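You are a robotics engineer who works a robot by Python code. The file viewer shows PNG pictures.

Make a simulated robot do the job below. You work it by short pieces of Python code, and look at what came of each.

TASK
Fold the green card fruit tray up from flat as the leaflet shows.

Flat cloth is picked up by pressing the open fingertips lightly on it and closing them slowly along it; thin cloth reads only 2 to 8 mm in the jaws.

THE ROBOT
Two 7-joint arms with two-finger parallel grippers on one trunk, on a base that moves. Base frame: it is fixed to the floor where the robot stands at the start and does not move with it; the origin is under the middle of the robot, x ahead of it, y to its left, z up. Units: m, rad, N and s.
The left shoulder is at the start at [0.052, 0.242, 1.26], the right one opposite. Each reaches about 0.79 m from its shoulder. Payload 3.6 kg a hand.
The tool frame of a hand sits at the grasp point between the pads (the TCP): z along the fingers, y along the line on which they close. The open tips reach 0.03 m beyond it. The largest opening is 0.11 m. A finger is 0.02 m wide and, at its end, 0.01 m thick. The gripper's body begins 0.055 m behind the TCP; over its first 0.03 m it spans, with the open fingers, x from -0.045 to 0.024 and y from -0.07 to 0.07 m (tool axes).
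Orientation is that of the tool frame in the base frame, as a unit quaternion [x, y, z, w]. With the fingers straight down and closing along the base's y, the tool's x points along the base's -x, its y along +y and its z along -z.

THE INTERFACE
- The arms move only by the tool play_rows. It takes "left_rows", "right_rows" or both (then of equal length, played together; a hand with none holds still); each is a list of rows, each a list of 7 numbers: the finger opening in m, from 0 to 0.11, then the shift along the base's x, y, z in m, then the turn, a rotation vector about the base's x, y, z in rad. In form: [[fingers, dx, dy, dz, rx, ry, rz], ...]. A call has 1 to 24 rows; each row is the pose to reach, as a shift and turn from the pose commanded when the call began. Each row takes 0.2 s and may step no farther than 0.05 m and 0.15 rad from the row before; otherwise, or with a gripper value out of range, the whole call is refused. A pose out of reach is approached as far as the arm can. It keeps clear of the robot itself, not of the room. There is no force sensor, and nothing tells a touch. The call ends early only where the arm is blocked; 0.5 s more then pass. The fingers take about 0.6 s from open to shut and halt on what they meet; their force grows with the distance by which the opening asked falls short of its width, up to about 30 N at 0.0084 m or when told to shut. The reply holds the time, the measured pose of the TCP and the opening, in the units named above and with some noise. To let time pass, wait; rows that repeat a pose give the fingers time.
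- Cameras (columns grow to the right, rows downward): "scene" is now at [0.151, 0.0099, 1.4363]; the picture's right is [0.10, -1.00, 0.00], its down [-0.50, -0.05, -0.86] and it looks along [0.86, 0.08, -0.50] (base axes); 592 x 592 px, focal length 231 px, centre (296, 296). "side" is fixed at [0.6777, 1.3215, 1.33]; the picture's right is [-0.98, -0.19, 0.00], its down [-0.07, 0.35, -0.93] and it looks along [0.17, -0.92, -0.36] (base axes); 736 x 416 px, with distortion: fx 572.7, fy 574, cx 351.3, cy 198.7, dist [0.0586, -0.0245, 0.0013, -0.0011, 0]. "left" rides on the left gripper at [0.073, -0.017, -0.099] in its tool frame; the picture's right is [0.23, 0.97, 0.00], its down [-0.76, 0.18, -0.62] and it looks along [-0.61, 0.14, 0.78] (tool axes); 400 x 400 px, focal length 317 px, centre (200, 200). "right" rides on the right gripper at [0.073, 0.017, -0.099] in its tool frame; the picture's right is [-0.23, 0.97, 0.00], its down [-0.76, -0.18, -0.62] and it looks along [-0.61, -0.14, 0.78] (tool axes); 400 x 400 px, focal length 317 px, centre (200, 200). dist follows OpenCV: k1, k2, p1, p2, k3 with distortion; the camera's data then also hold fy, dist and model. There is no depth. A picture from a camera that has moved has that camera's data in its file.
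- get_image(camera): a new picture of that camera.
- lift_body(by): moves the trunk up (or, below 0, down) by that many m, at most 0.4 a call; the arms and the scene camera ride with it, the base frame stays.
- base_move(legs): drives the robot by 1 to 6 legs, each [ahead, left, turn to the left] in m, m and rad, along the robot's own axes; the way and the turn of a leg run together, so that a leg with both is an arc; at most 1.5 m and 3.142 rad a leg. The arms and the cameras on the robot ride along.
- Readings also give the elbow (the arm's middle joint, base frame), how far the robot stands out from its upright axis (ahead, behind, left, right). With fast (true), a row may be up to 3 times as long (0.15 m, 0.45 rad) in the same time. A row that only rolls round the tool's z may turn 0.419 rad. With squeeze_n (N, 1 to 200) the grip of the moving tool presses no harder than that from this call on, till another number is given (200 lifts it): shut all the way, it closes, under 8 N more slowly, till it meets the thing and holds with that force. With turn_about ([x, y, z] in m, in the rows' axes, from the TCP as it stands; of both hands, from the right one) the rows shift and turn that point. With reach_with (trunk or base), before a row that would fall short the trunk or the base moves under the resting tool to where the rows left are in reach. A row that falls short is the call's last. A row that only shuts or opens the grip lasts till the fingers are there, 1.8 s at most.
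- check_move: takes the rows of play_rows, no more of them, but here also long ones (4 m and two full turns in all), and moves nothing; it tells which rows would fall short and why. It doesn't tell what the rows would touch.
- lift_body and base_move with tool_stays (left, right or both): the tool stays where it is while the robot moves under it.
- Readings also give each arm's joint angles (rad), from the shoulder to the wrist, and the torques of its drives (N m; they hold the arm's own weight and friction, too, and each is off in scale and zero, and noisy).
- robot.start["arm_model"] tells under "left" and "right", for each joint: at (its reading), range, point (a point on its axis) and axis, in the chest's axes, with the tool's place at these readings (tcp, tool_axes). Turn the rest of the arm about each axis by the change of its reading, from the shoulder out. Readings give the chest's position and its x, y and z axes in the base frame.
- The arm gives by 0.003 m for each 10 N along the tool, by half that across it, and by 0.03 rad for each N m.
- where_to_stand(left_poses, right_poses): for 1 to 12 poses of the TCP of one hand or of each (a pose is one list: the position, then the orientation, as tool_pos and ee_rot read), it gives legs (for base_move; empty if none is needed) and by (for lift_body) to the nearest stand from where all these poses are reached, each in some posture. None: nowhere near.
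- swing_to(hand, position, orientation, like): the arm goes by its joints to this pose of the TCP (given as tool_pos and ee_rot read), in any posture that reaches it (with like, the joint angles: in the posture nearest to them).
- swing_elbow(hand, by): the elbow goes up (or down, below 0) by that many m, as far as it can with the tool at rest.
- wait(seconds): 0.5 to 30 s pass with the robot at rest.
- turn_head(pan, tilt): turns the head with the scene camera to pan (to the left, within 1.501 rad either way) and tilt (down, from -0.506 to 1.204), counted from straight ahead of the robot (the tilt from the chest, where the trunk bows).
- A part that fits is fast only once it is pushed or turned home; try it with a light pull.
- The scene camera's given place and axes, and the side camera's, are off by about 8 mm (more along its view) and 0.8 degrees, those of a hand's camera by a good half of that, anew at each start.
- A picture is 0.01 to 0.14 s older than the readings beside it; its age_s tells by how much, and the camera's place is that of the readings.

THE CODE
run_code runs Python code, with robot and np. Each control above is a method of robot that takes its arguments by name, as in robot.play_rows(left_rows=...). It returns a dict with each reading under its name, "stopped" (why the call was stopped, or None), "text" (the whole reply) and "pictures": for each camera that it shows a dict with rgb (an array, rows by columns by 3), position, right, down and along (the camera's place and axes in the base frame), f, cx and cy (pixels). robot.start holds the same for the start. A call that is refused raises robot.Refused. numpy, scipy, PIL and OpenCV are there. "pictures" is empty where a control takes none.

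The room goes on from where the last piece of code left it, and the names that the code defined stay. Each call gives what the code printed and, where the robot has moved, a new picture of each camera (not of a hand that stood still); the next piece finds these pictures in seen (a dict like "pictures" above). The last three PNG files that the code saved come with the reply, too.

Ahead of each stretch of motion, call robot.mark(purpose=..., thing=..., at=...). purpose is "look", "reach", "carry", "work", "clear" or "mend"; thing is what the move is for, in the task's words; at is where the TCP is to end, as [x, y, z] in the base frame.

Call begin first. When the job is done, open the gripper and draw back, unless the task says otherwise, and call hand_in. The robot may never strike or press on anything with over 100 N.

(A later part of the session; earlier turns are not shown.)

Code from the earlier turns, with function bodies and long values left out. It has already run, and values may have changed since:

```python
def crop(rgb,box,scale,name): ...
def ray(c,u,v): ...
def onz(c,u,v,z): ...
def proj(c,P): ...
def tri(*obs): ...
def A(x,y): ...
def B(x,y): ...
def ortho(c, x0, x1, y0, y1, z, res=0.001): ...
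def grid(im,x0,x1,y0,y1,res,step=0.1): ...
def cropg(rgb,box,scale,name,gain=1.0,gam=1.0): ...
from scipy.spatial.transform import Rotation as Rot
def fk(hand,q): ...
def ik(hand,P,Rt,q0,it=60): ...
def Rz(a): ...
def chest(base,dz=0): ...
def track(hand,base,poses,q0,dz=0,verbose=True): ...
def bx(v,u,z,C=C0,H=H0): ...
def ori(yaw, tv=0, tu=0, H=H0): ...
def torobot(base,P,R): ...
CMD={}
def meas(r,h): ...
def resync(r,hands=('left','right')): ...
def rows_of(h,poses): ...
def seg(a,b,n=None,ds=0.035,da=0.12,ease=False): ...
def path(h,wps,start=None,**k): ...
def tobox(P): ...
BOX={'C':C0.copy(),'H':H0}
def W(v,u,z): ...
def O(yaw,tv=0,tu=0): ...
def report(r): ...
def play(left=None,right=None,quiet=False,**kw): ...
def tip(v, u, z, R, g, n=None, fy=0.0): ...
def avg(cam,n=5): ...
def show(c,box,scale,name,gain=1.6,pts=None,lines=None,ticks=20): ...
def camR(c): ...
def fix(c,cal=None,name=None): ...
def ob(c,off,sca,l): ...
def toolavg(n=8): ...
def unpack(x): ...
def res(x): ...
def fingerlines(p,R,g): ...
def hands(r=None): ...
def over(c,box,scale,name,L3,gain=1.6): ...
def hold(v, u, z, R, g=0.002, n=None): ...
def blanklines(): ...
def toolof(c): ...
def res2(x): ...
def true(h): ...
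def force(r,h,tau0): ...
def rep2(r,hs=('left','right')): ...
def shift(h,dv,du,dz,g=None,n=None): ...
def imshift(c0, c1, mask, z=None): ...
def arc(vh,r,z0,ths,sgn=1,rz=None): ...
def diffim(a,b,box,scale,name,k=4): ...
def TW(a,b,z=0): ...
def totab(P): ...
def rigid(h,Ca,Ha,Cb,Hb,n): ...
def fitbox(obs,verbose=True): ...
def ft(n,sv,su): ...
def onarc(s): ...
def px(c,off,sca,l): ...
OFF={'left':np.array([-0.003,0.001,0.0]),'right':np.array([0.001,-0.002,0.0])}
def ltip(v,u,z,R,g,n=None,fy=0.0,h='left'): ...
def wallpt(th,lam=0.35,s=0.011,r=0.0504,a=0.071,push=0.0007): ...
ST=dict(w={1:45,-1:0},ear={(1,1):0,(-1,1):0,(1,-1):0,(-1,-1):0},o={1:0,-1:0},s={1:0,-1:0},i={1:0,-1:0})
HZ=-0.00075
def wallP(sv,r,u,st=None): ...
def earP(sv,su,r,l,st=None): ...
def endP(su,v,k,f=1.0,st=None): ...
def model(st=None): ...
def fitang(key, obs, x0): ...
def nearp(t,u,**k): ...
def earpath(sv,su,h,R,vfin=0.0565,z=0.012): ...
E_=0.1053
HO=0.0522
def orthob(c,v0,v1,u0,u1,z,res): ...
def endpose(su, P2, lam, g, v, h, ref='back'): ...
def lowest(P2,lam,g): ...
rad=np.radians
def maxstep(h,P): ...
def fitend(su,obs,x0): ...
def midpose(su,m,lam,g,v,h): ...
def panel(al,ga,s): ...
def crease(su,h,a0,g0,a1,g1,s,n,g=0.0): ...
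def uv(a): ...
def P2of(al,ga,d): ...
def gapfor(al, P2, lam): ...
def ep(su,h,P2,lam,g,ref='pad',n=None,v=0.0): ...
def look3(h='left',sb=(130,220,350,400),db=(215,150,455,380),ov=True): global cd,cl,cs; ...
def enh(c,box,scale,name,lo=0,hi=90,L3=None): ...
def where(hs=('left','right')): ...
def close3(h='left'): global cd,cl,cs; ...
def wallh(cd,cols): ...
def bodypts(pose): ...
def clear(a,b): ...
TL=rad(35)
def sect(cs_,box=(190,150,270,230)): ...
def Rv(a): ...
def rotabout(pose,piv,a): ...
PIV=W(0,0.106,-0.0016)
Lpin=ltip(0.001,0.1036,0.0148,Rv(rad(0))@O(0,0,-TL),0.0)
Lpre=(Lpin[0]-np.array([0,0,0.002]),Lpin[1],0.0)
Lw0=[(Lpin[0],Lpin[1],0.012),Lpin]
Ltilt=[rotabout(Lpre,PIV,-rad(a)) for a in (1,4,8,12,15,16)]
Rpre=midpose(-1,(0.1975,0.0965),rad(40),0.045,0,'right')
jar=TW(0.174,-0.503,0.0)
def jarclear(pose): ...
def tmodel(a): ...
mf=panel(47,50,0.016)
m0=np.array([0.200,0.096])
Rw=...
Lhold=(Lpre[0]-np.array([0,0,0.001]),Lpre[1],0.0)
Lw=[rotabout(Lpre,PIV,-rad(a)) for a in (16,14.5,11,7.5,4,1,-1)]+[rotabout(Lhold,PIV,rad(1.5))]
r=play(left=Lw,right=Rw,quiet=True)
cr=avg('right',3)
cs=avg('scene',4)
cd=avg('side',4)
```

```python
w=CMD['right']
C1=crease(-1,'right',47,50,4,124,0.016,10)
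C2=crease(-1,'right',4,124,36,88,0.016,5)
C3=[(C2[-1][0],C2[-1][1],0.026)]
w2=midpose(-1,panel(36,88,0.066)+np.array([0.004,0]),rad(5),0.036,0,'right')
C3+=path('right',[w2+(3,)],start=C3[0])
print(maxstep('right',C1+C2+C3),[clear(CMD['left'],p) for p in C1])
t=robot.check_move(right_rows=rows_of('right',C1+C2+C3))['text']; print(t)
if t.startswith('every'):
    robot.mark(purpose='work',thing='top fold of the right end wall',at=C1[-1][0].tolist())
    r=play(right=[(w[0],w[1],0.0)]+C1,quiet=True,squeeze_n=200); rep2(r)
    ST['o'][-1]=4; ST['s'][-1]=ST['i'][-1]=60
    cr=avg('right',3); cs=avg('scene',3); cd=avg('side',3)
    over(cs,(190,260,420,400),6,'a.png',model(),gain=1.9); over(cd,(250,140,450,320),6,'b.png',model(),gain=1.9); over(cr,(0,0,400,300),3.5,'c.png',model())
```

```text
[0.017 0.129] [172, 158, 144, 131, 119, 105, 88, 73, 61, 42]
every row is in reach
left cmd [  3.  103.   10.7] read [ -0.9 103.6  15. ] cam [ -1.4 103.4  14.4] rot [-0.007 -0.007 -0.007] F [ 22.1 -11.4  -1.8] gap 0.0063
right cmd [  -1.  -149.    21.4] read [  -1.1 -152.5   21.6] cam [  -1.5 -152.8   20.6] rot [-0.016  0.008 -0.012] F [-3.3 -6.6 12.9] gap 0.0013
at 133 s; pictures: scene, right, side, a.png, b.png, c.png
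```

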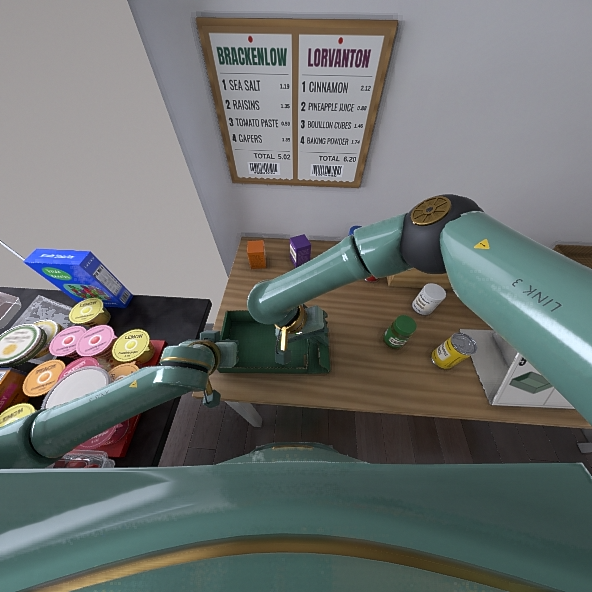

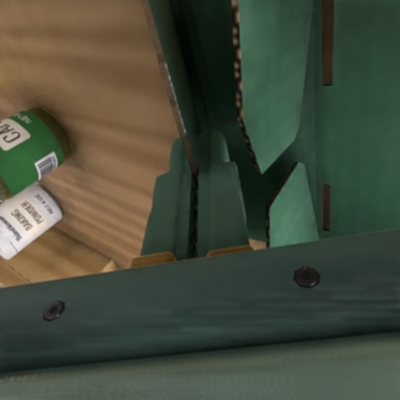

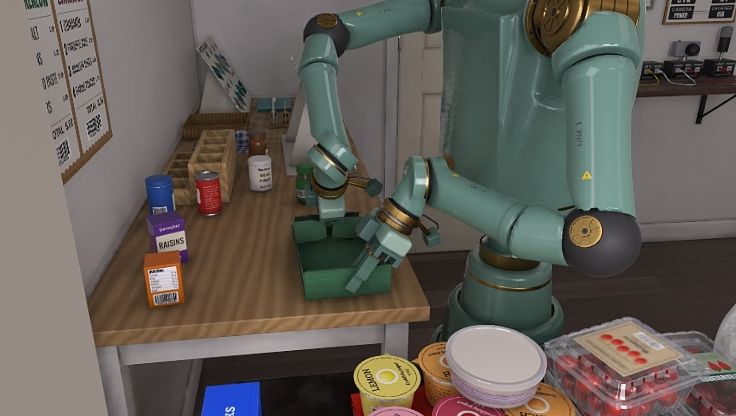

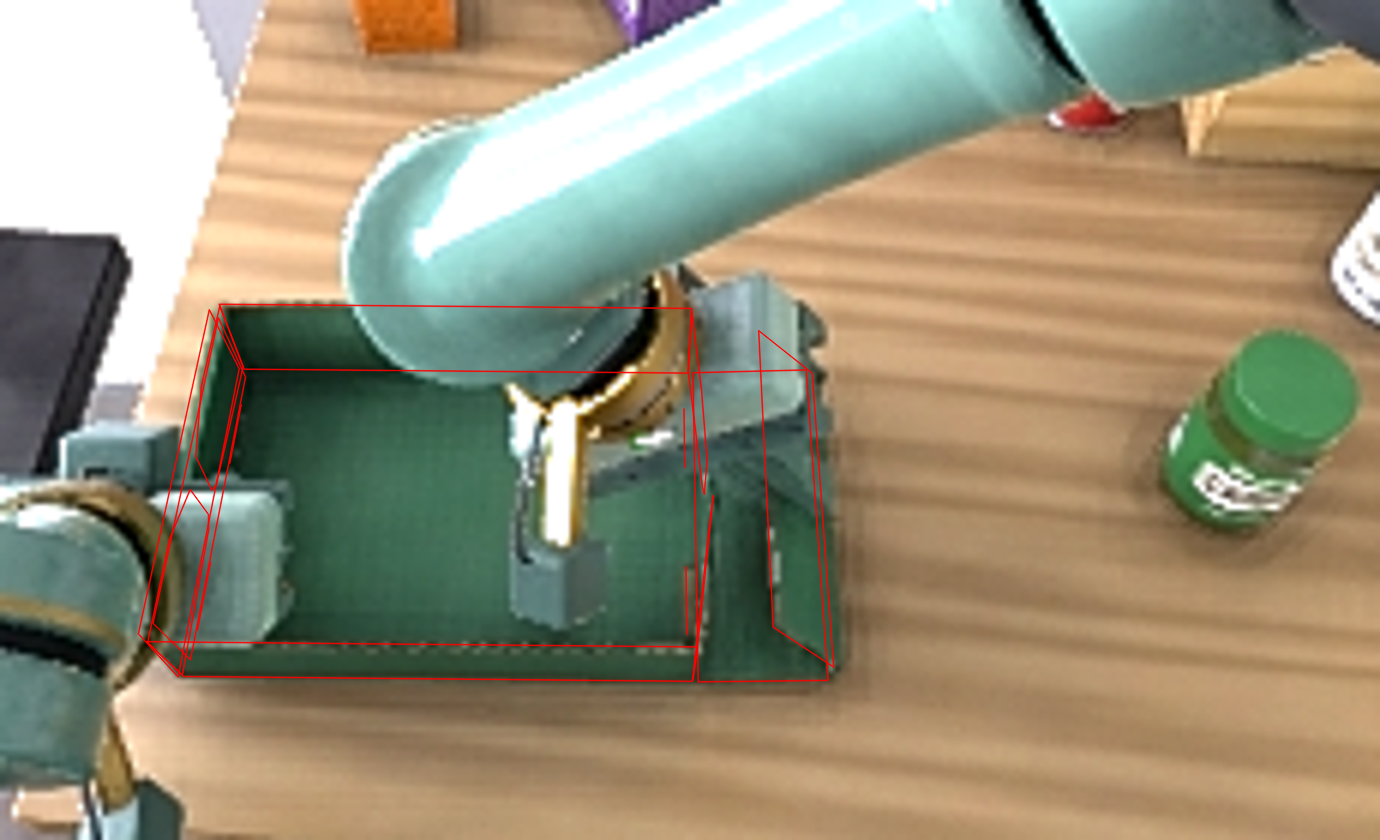

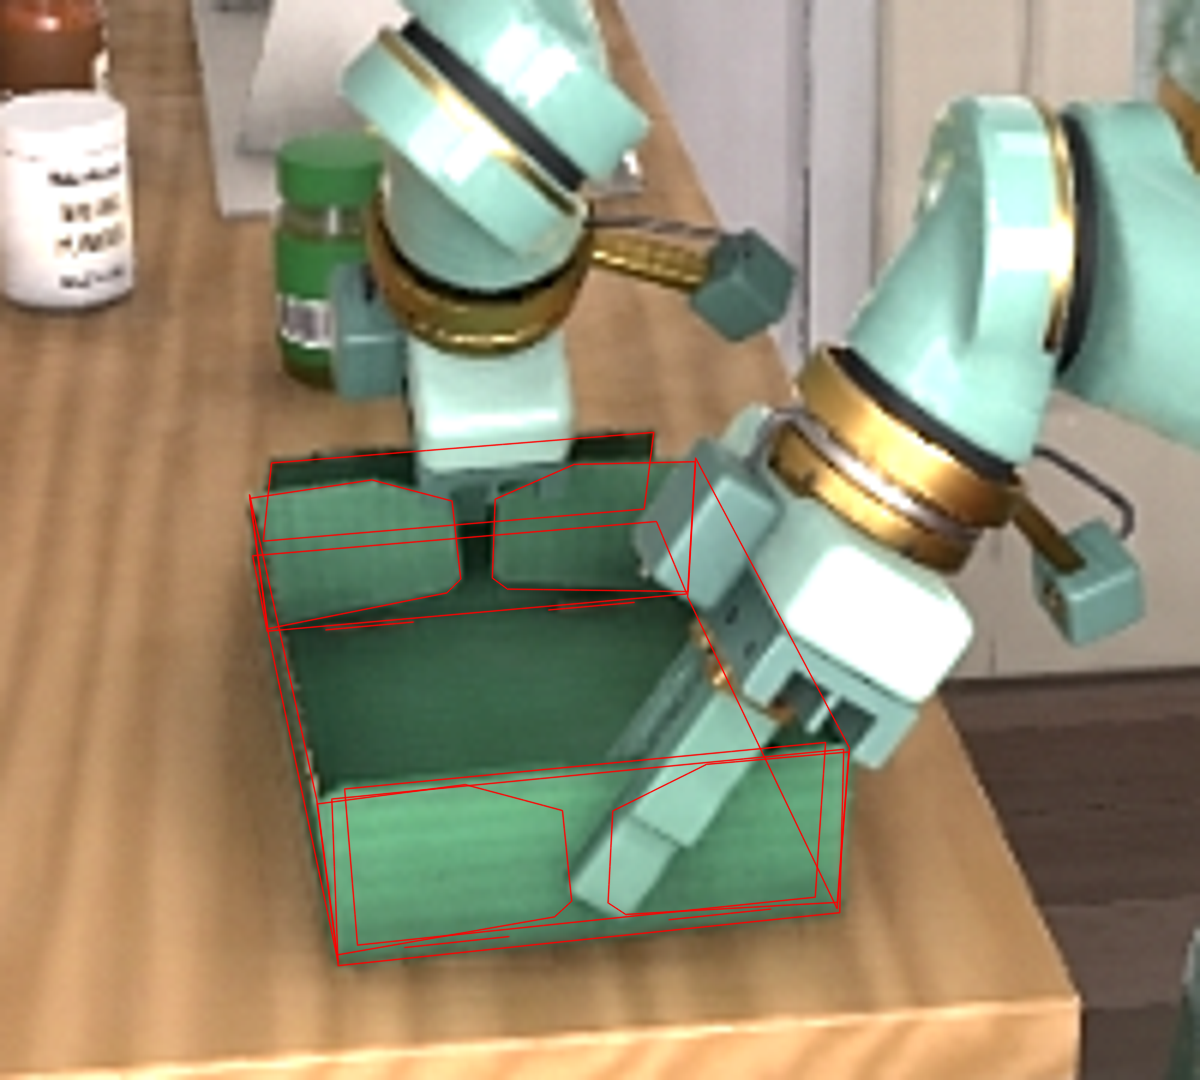

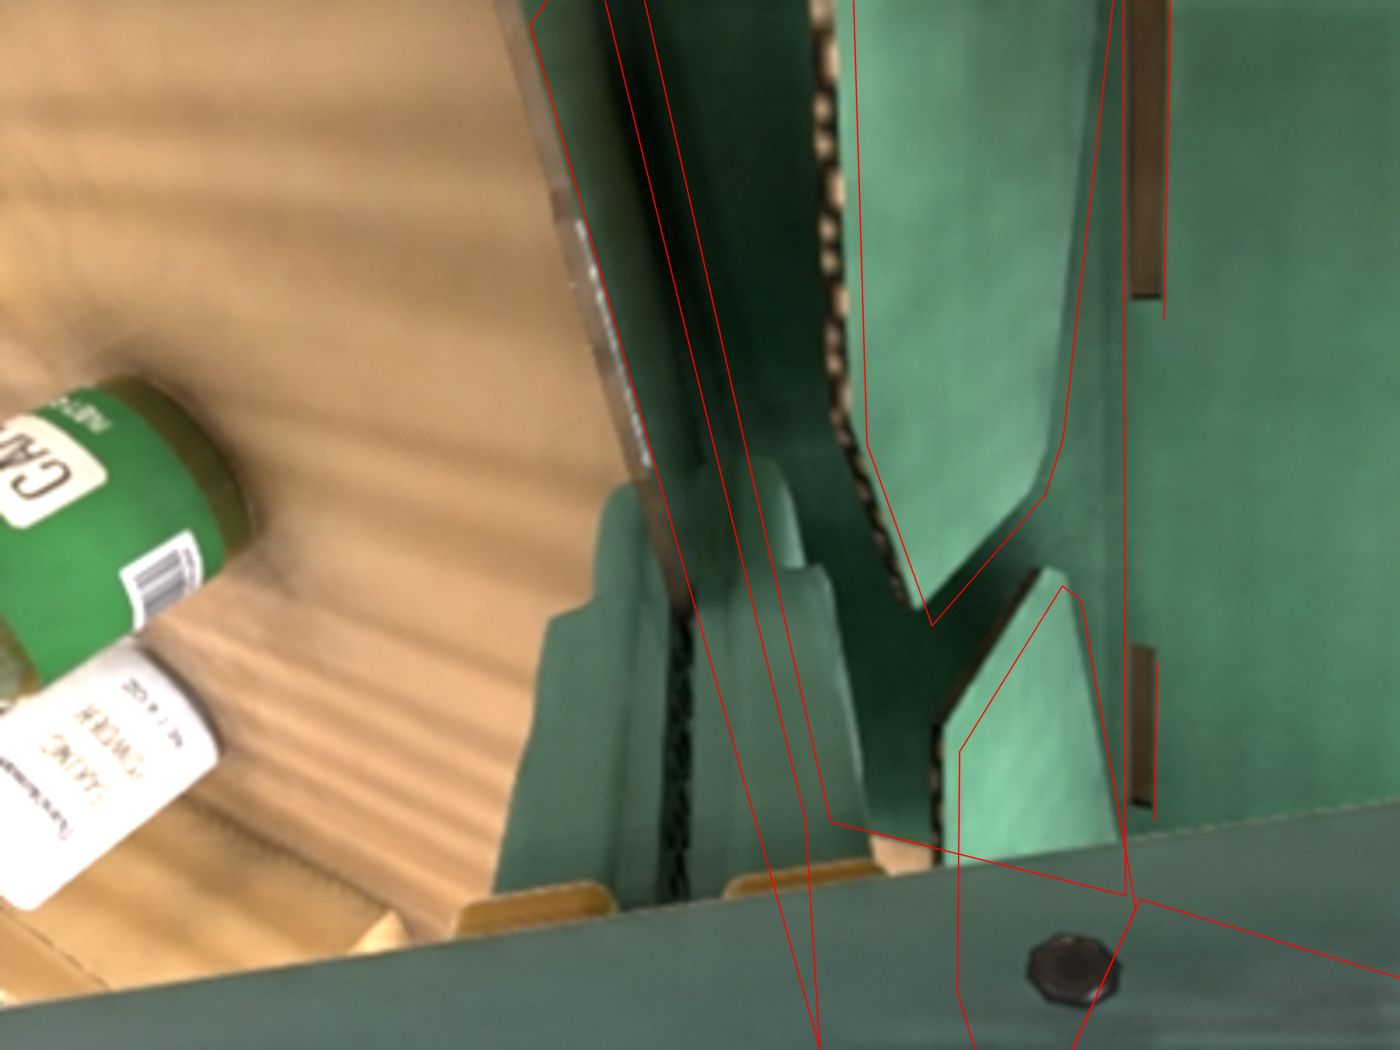

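```python
C2=crease(-1,'right',4,124,70,116,0.016,6)+crease(-1,'right',70,116,42,92,0.016,3)
C3=[(C2[-1][0],C2[-1][1],0.026)]
w2=midpose(-1,panel(42,92,0.064)+np.array([0.008,0]),rad(5),0.036,0,'right')
C3+=path('right',[w2+(3,)],start=C3[0])
print(maxstep('right',C2+C3))
robot.mark(purpose='work',thing='right end wall of the tray',at=C2[-1][0].tolist())
r=play(right=C2,quiet=True)
robot.mark(purpose='clear',thing='right inner wall of the tray',at=w2[0].tolist())
r=play(right=C3,quiet=True); rep2(r)
ST['o'][-1]=33; ST['s'][-1]=ST['i'][-1]=26
def lookR(ov=True):
    global cr,cs,cd
    cr=avg('right',3); cs=avg('scene',3); cd=avg('side',3); M=model() if ov else []
    over(cs,(190,260,420,400),6,'a.png',M,gain=1.9); over(cd,(250,140,450,320),6,'b.png',M,gain=1.9); over(cr,(0,0,400,300),3.5,'c.png',M)
lookR()
```

```text
[0.016 0.14 ]
left cmd [  3.  103.   10.7] read [ -1.  103.7  14.9] cam [ -0.8 103.7  15.1] rot [-0.007 -0.002 -0.005] F [ 23.3 -11.6  -2.4] gap 0.0063
right cmd [  -1.  -150.2  103.5] read [  -0.9 -151.6  103.5] cam [   0.7 -152.4  102.4] rot [-0.005 -0.001 -0.004] F [-1.3 -4.2  4.6] gap 0.0362
at 137 s; pictures: scene, right, side, a.png, b.png, c.png
```

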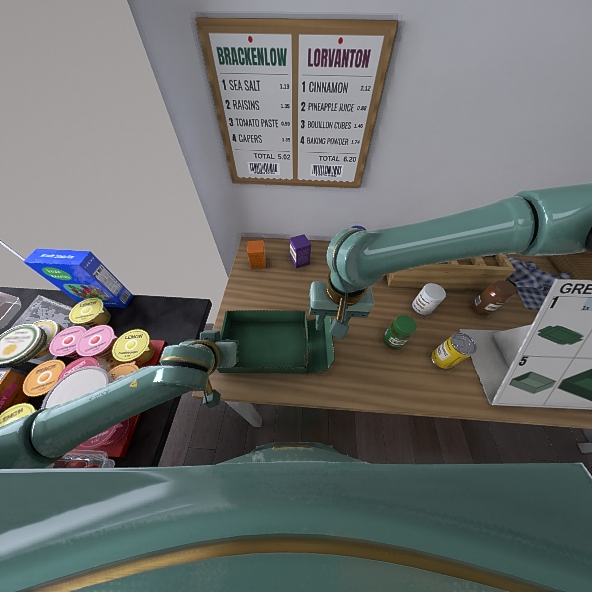

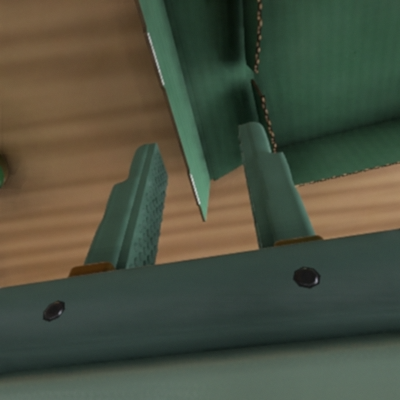

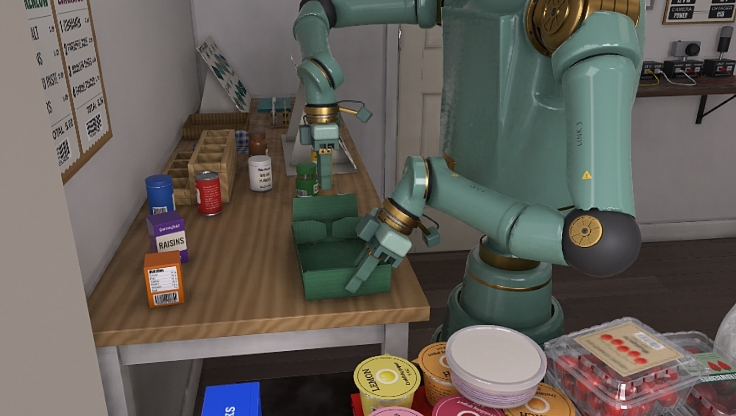

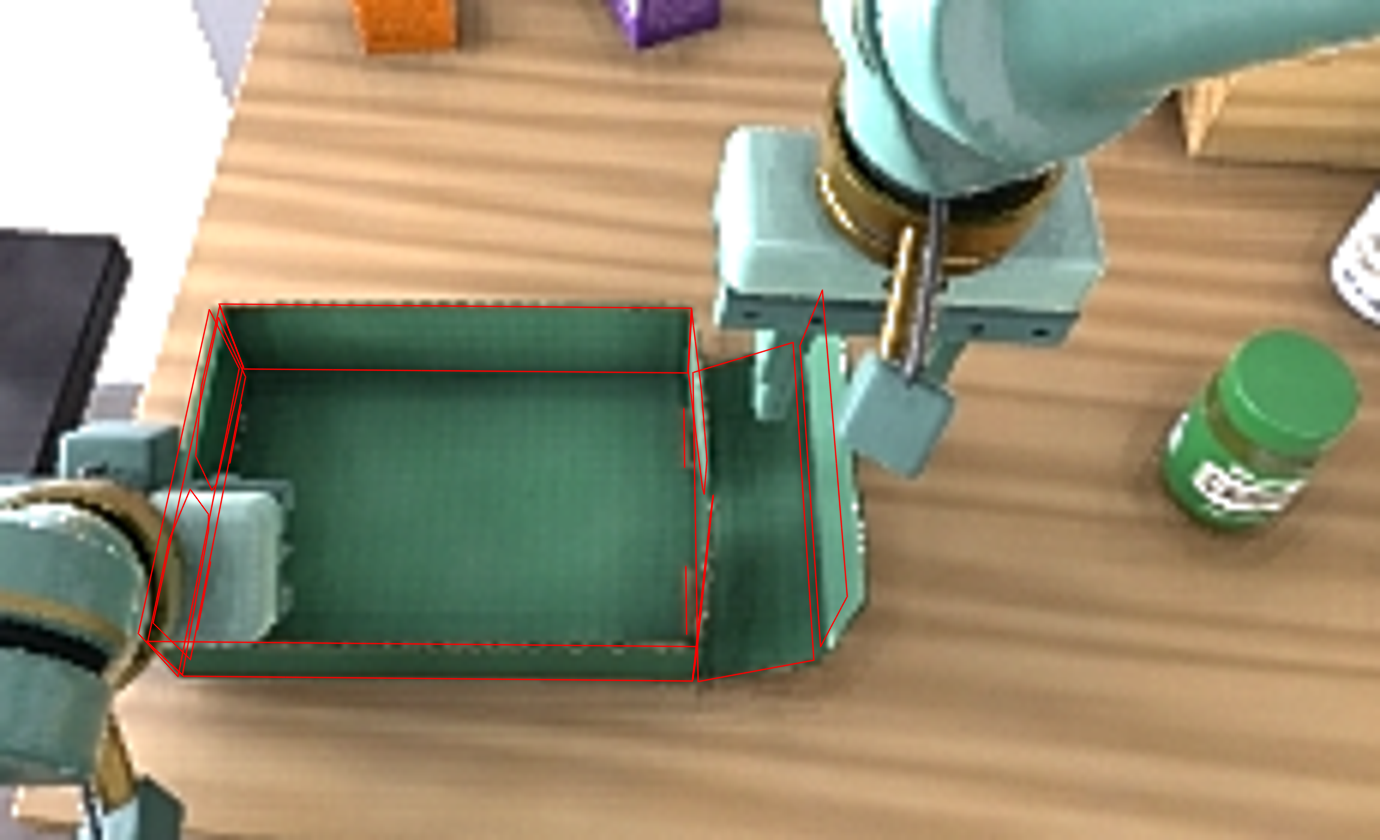

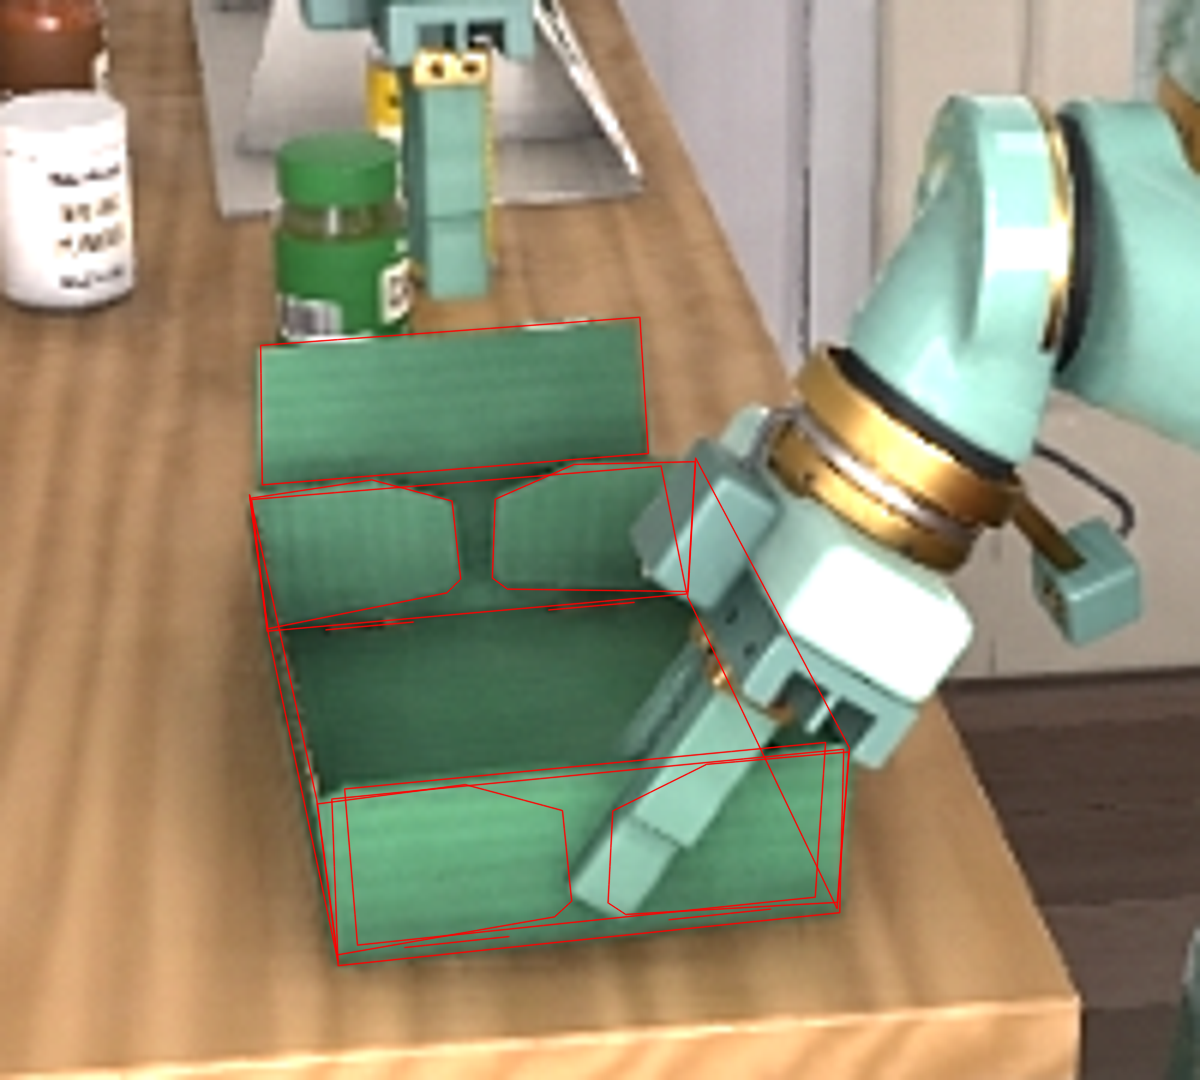

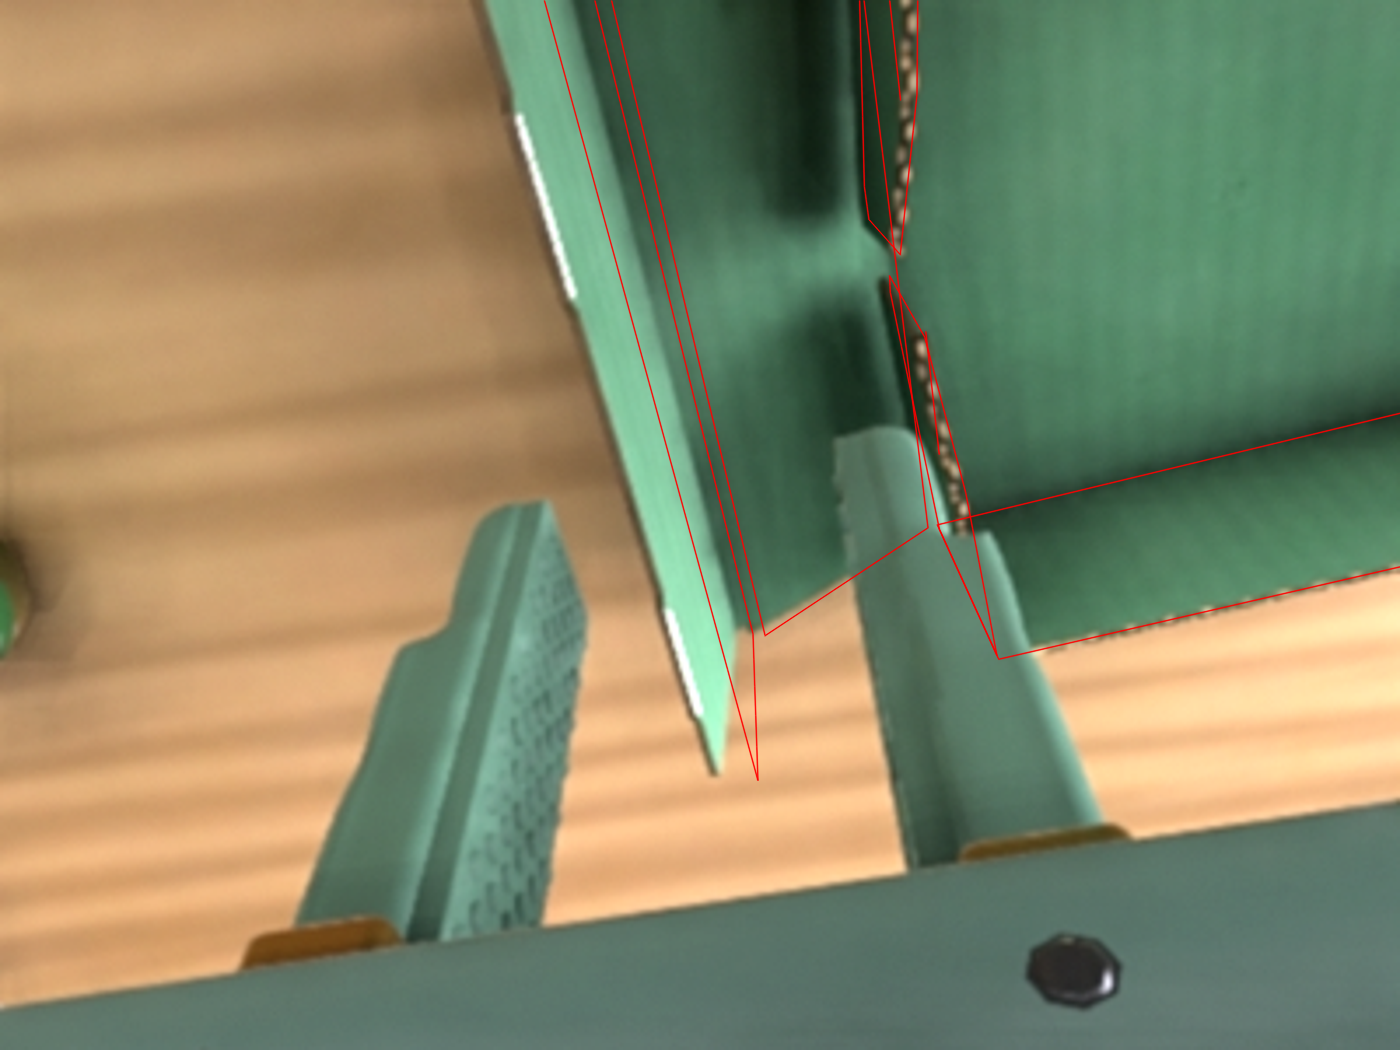

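```python
fitend(-1,[(cr,(0.065,2,1),717/3.5,775/3.5),(cr,(0.067,1,1),737/3.5,628/3.5),(cd,(0.065,2,1),250+258/6,140+346/6),(cd,(-0.065,2,1),250+638/6,140+318/6),(cs,(-0.065,2,1),190+866/6,260+600/6)],[30,49])
print([np.round(np.array(endP(-1,0,k))*1000,1) for k in range(3)])
G=0.038
SS=[]
for al,ga in [(54,138),(62,147),(70,154),(78,161),(84,168),(87,177),(88.5,187)]:
    P2=P2of(al,ga,0.032)
    f=lambda l:gapfor(al,P2,l)[0]-G
    ls=np.linspace(90-al+0.5,62,200); i=np.argmin([abs(f(l)) for l in ls]); l=ls[i]
    h2=panel(al,ga,0); ez=h2[1]+(h2[0]-0.106)*np.tan(rad(180-ga))-0.00075
    print(al,ga,round(l,1),np.round(np.array(gapfor(al,P2,l))*1000,1),np.round(P2*1000,1),'z at ear',round(ez*1000,1)); SS.append((al,ga,l))
```

```text
[28.8 50.3] [-0.1 -0.4  1.1 -0.3  0.1  0.4 -0.4  0.4 -0.1  0. ]
[array([   0. , -151. ,   24.4]), array([   0. , -153.8,   28.2]), array([   0. , -163.1,   76.6])]
54 138 56.2 [38.  46.6] [112.2  68.1] z at ear 72.0
62 147 47.9 [38.  46.3] [102.2  67.9] z at ear 63.8
70 154 40.3 [38.  46.6] [93.  67.4] z at ear 59.4
78 161 32.6 [38. 47.] [83.8 65.5] z at ear 56.3
84 168 26.3 [38.  46.6] [76.8 62.4] z at ear 54.6
87 177 21.4 [38.  44.3] [73.  57.3] z at ear 54.1
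88.5 187 19.8 [38.  39.4] [71.3 51.4] z at ear 54.2
at 137 s; pictures: none, as the robot has not moved
```

```python
G=0.039
def lamfor(al,ga,G,lo=0):
    P2=P2of(al,ga,0.032); ls=np.linspace(max(90-al+0.5,lo),56,300); return ls[np.argmin([abs(gapfor(al,P2,l)[0]-G) for l in ls])]
e=lambda P2,l,ref='pad',n=1,g=G: ep(-1,'right',P2,l,g,ref,n)
A1=path('right',[e((0.172,0.087),16,'back',2),e((0.168,0.070),29,'back',2)])
S=[(62,151),(70,156.5),(78,162),(84,169),(87,178)]
S=[(a,g,lamfor(a,g,G)) for a,g in S]; print(np.round(S,1))
A2=path('right',[e(P2of(31,88,0.041),33,'back'),e(P2of(33,98,0.041),37,'back'),e(P2of(36,108,0.0415),42,'back'),e(P2of(40,119,0.042),47,'back'),
   e(P2of(45,130,0.032),50),e(P2of(50,138,0.032),52),e(P2of(55,145,0.032),52.5)]+[e(P2of(a,g,0.032),l) for a,g,l in S],start=A1[-1])
print(maxstep('right',A1+A2),[jarclear(p) for p in A1+A2],[round((bodypts(p)[:,2].min()-BOX['C'][2])*1000) for p in A1+A2])
t=robot.check_move(right_rows=rows_of('right',A1+A2))['text']; print(t)
if t.startswith('every') and maxstep('right',A1+A2)[1]<=0.149 and min(jarclear(p) for p in A1+A2)>20:
    robot.mark(purpose='reach',thing='outside of the right end flap',at=A1[-1][0].tolist())
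    r=play(right=A1,quiet=True)
    robot.mark(purpose='work',thing='right end wall up, inner wall rolled over the ears',at=A2[-1][0].tolist())
    r=play(right=A2,quiet=True); rep2(r)
    ST['o'][-1]=87; ST['s'][-1]=ST['i'][-1]=45.5
    lookR()
```

```text
[[ 62.  151.   50.5]
 [ 70.  156.5  43.2]
 [ 78.  162.   35.9]
 [ 84.  169.   29.7]
 [ 87.  178.   25.3]]
[0.03  0.127] [97, 62, 43, 29, 34, 34, 31, 35, 45, 45, 48, 59, 79, 97, 114, 125] [86, 71, 55, 40, 38, 36, 33, 29, 26, 25, 25, 26, 31, 35, 37, 35]
every row is in reach
left cmd [  3.  103.   10.7] read [ -1.  103.6  14.9] cam [ -0.7 103.5  15. ] rot [-0.006 -0.002 -0.005] F [ 24.8 -12.3  -3.2] gap 0.0063
right cmd [ -1.  -89.   49.4] read [  1.8 -91.4  48.8] cam [ -0.7 -91.4  46. ] rot [-0.002  0.001 -0.005] F [ 0.3 -3.4  5.9] gap 0.0392
at 141 s; pictures: scene, right, side, a.png, b.png, c.png
```

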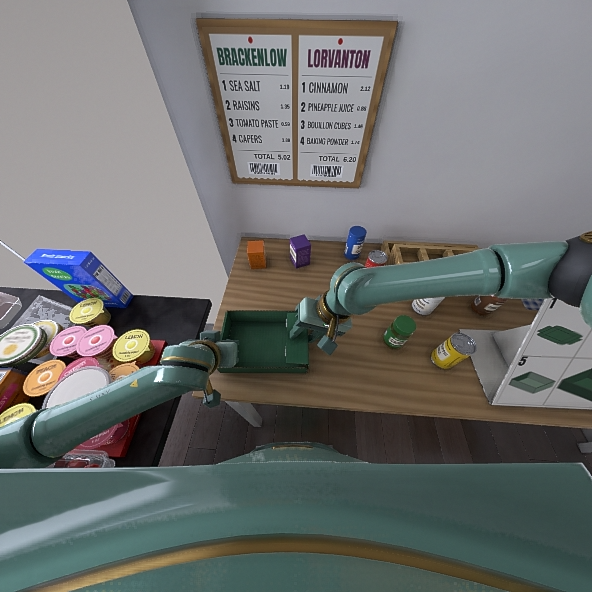

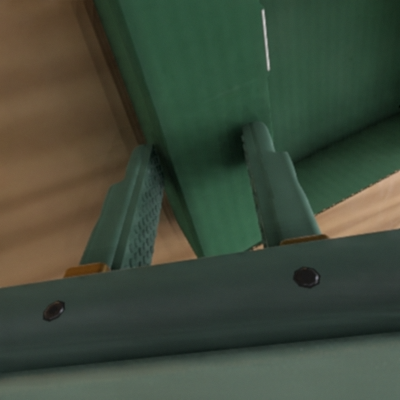

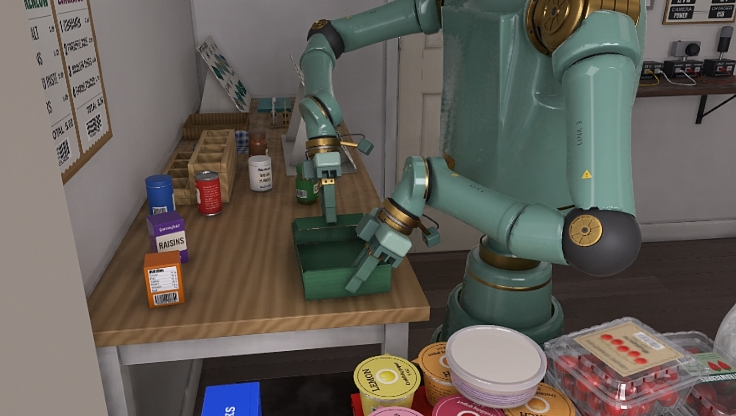

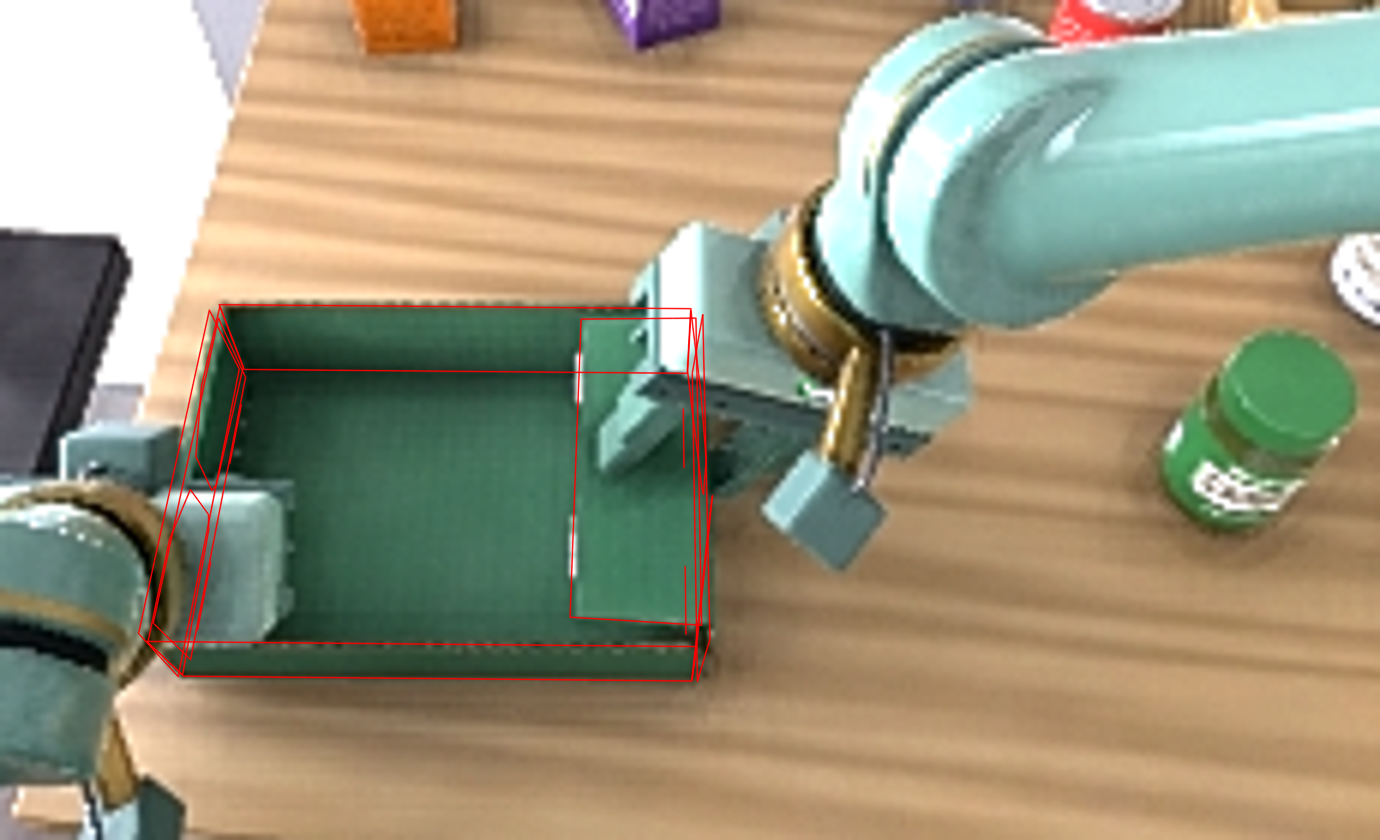

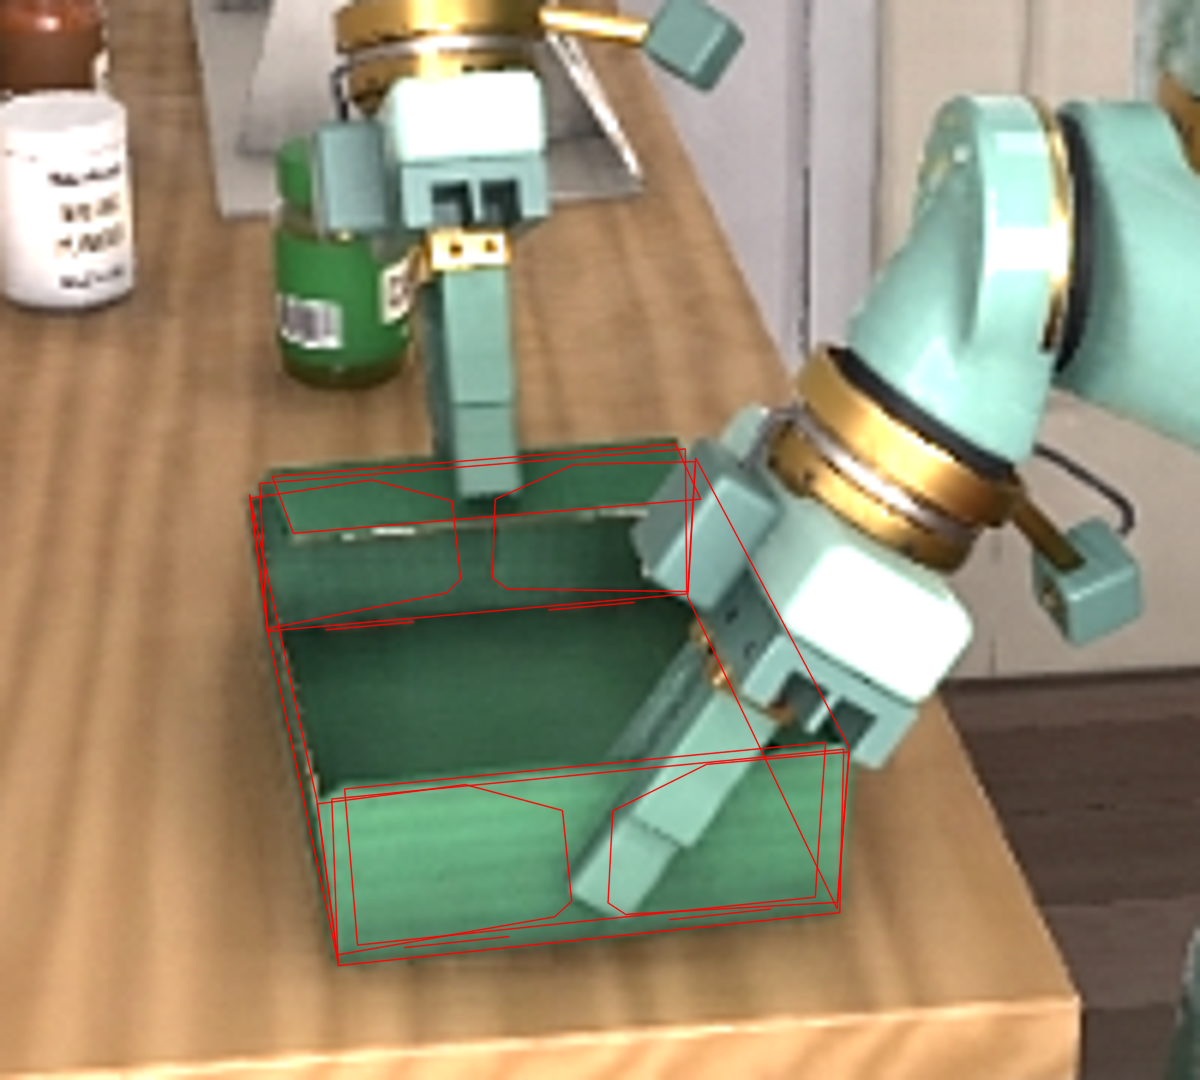

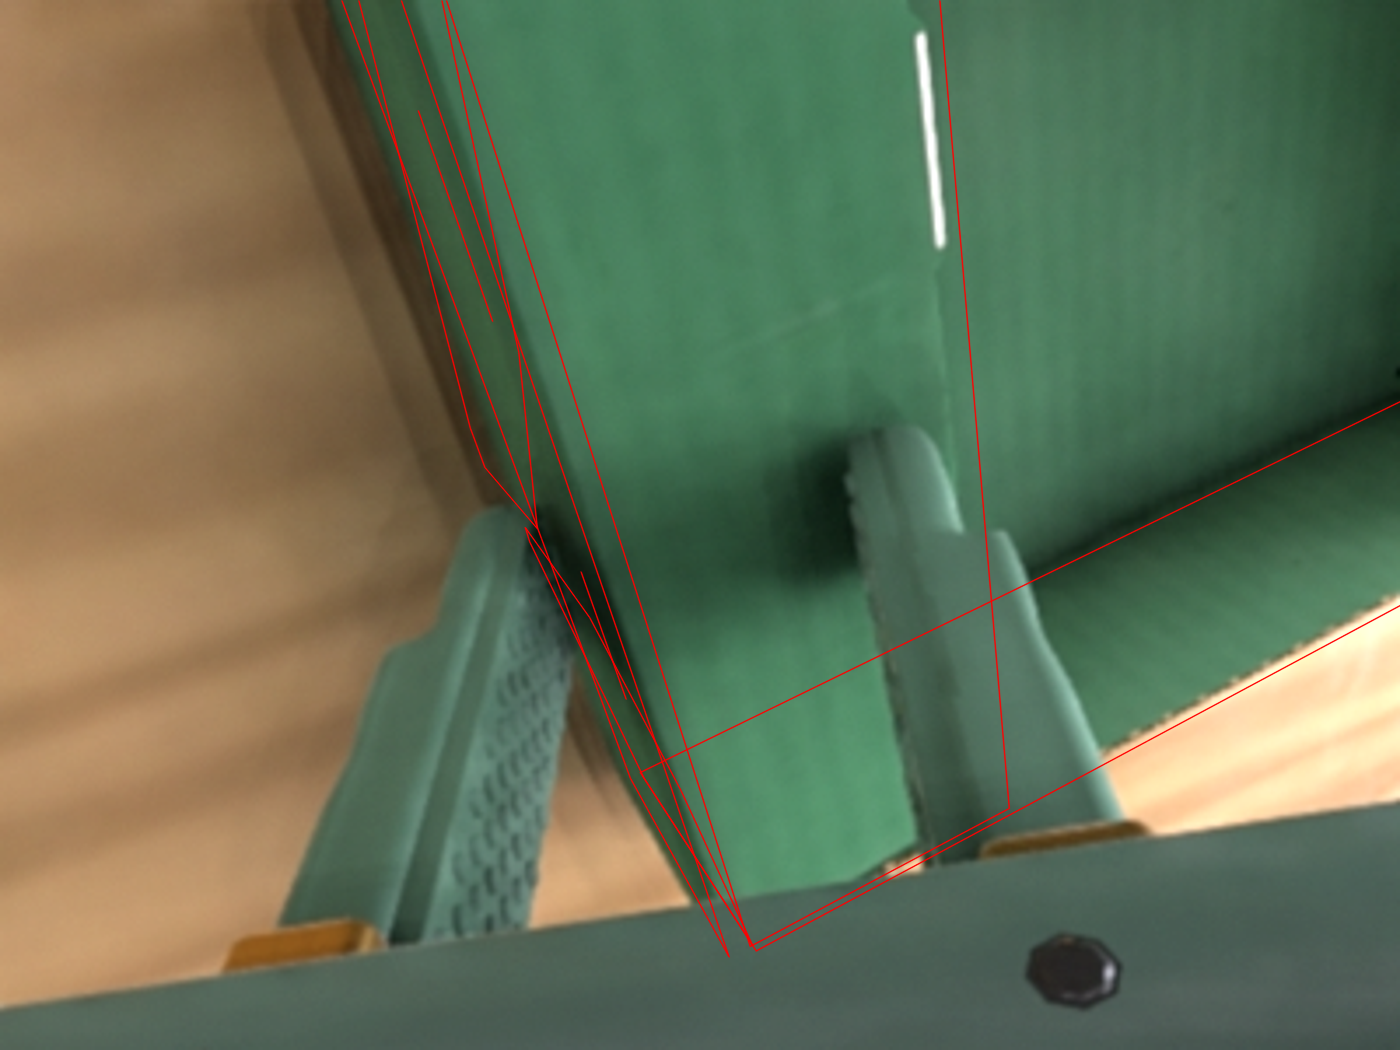

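```python
OFF['right']=np.array([0.001,-0.0015,-0.0015])
def gap2(al,P2,lam):
    y=np.array([np.cos(rad(lam)),-np.sin(rad(lam))]); n=uv(al-90); E=np.array([E_,HZ])
    return gapfor(al,P2,lam)[0] if (90-lam)<=al else (E+HO*uv(al)+0.00075*n-P2)@y
S=[(88.5,189,18,.032,.039),(89,200,11,.032,.035),(89,211,5,.032,.032),(89.5,222,1.5,.033,.029),(90,233,0,.034,.0255),(90,243,-0.5,.035,.022),(90,251,-1,.036,.018),(90,258,-2,.037,.0145),(90,264,-2.5,.0375,.011),(90,270,-2.5,.038,.0072)]
A3=[]
for a,g,l,d,gp in S:
    P2=P2of(a,g,d); gt=gap2(a,P2,l); w=ep(-1,'right',P2,l,gt); A3.append((w[0],w[1],gp)); print(round(gt*1000,1),gp,np.round(P2*1000,1))
print(maxstep('right',A3))
robot.mark(purpose='work',thing='right inner wall, rolled down and pressed out against the ears',at=A3[-1][0].tolist())
r=play(right=A3,quiet=True); rep2(r); print(r['text'][:60],'...',r['text'][-120:])
ST['o'][-1]=90; ST['s'][-1]=ST['i'][-1]=90; ST['ear'][(1,-1)]=ST['ear'][(-1,-1)]=90
cr=avg('right',4); cs=avg('scene',4); cd=avg('side',5)
show(cr,(70,0,300,230),5,'c.png',gain=2.2); show(cd,(285,200,385,260),12,'b.png',gain=2.2); show(cs,(260,295,340,385),11,'a.png',gain=2.2); where()
```

```text
37.5 0.039 [71.4 50.3]
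35.3 0.035 [72.1 43.9]
32.5 0.032 [74.3 38. ]
29.9 0.029 [76.4 31.9]
26.3 0.0255 [79.8 26.2]
22.1 0.022 [84.2 21.7]
18.4 0.018 [88.2 18.4]
15.1 0.0145 [92.2 15.9]
11.7 0.011 [95.9 14.5]
7.9 0.0072 [99.8 13.5]
[0.005 0.127]
left cmd [  3.  103.   10.7] read [ -0.9 104.2  14.8] cam [ -0.8 104.1  14.9] rot [-0.006 -0.003 -0.004] F [ 23.9 -10.7  -2.6] gap 0.0063
right cmd [  -1.  -102.3   15.1] read [   0.4 -103.7   16.7] cam [  -1.8 -105.    14.4] rot [-0.003 -0.001 -0.003] F [-2.3 -5.8 13.2] gap 0.0063
time: 143.6
left_tool_pos: [0.8226, 0.4914, 0.8599]
left_ee_ ... 1]
chest axes: [[0.9225, 0.3761, -0.0866], [-0.3776, 0.926, 0.0], [0.0801, 0.0327, 0.9962]]
head pan, tilt: [0.0, 0.948]
left cmd [  3.  103.   10.7] cam [ -0.8 104.1  14.9] rot [-0.006 -0.003 -0.004]
right cmd [  -1.  -102.3   15.1] cam [  -1.8 -105.    14.4] rot [-0.003 -0.001 -0.003]
at 144 s; pictures: scene, right, side, c.png, b.png, a.png
```

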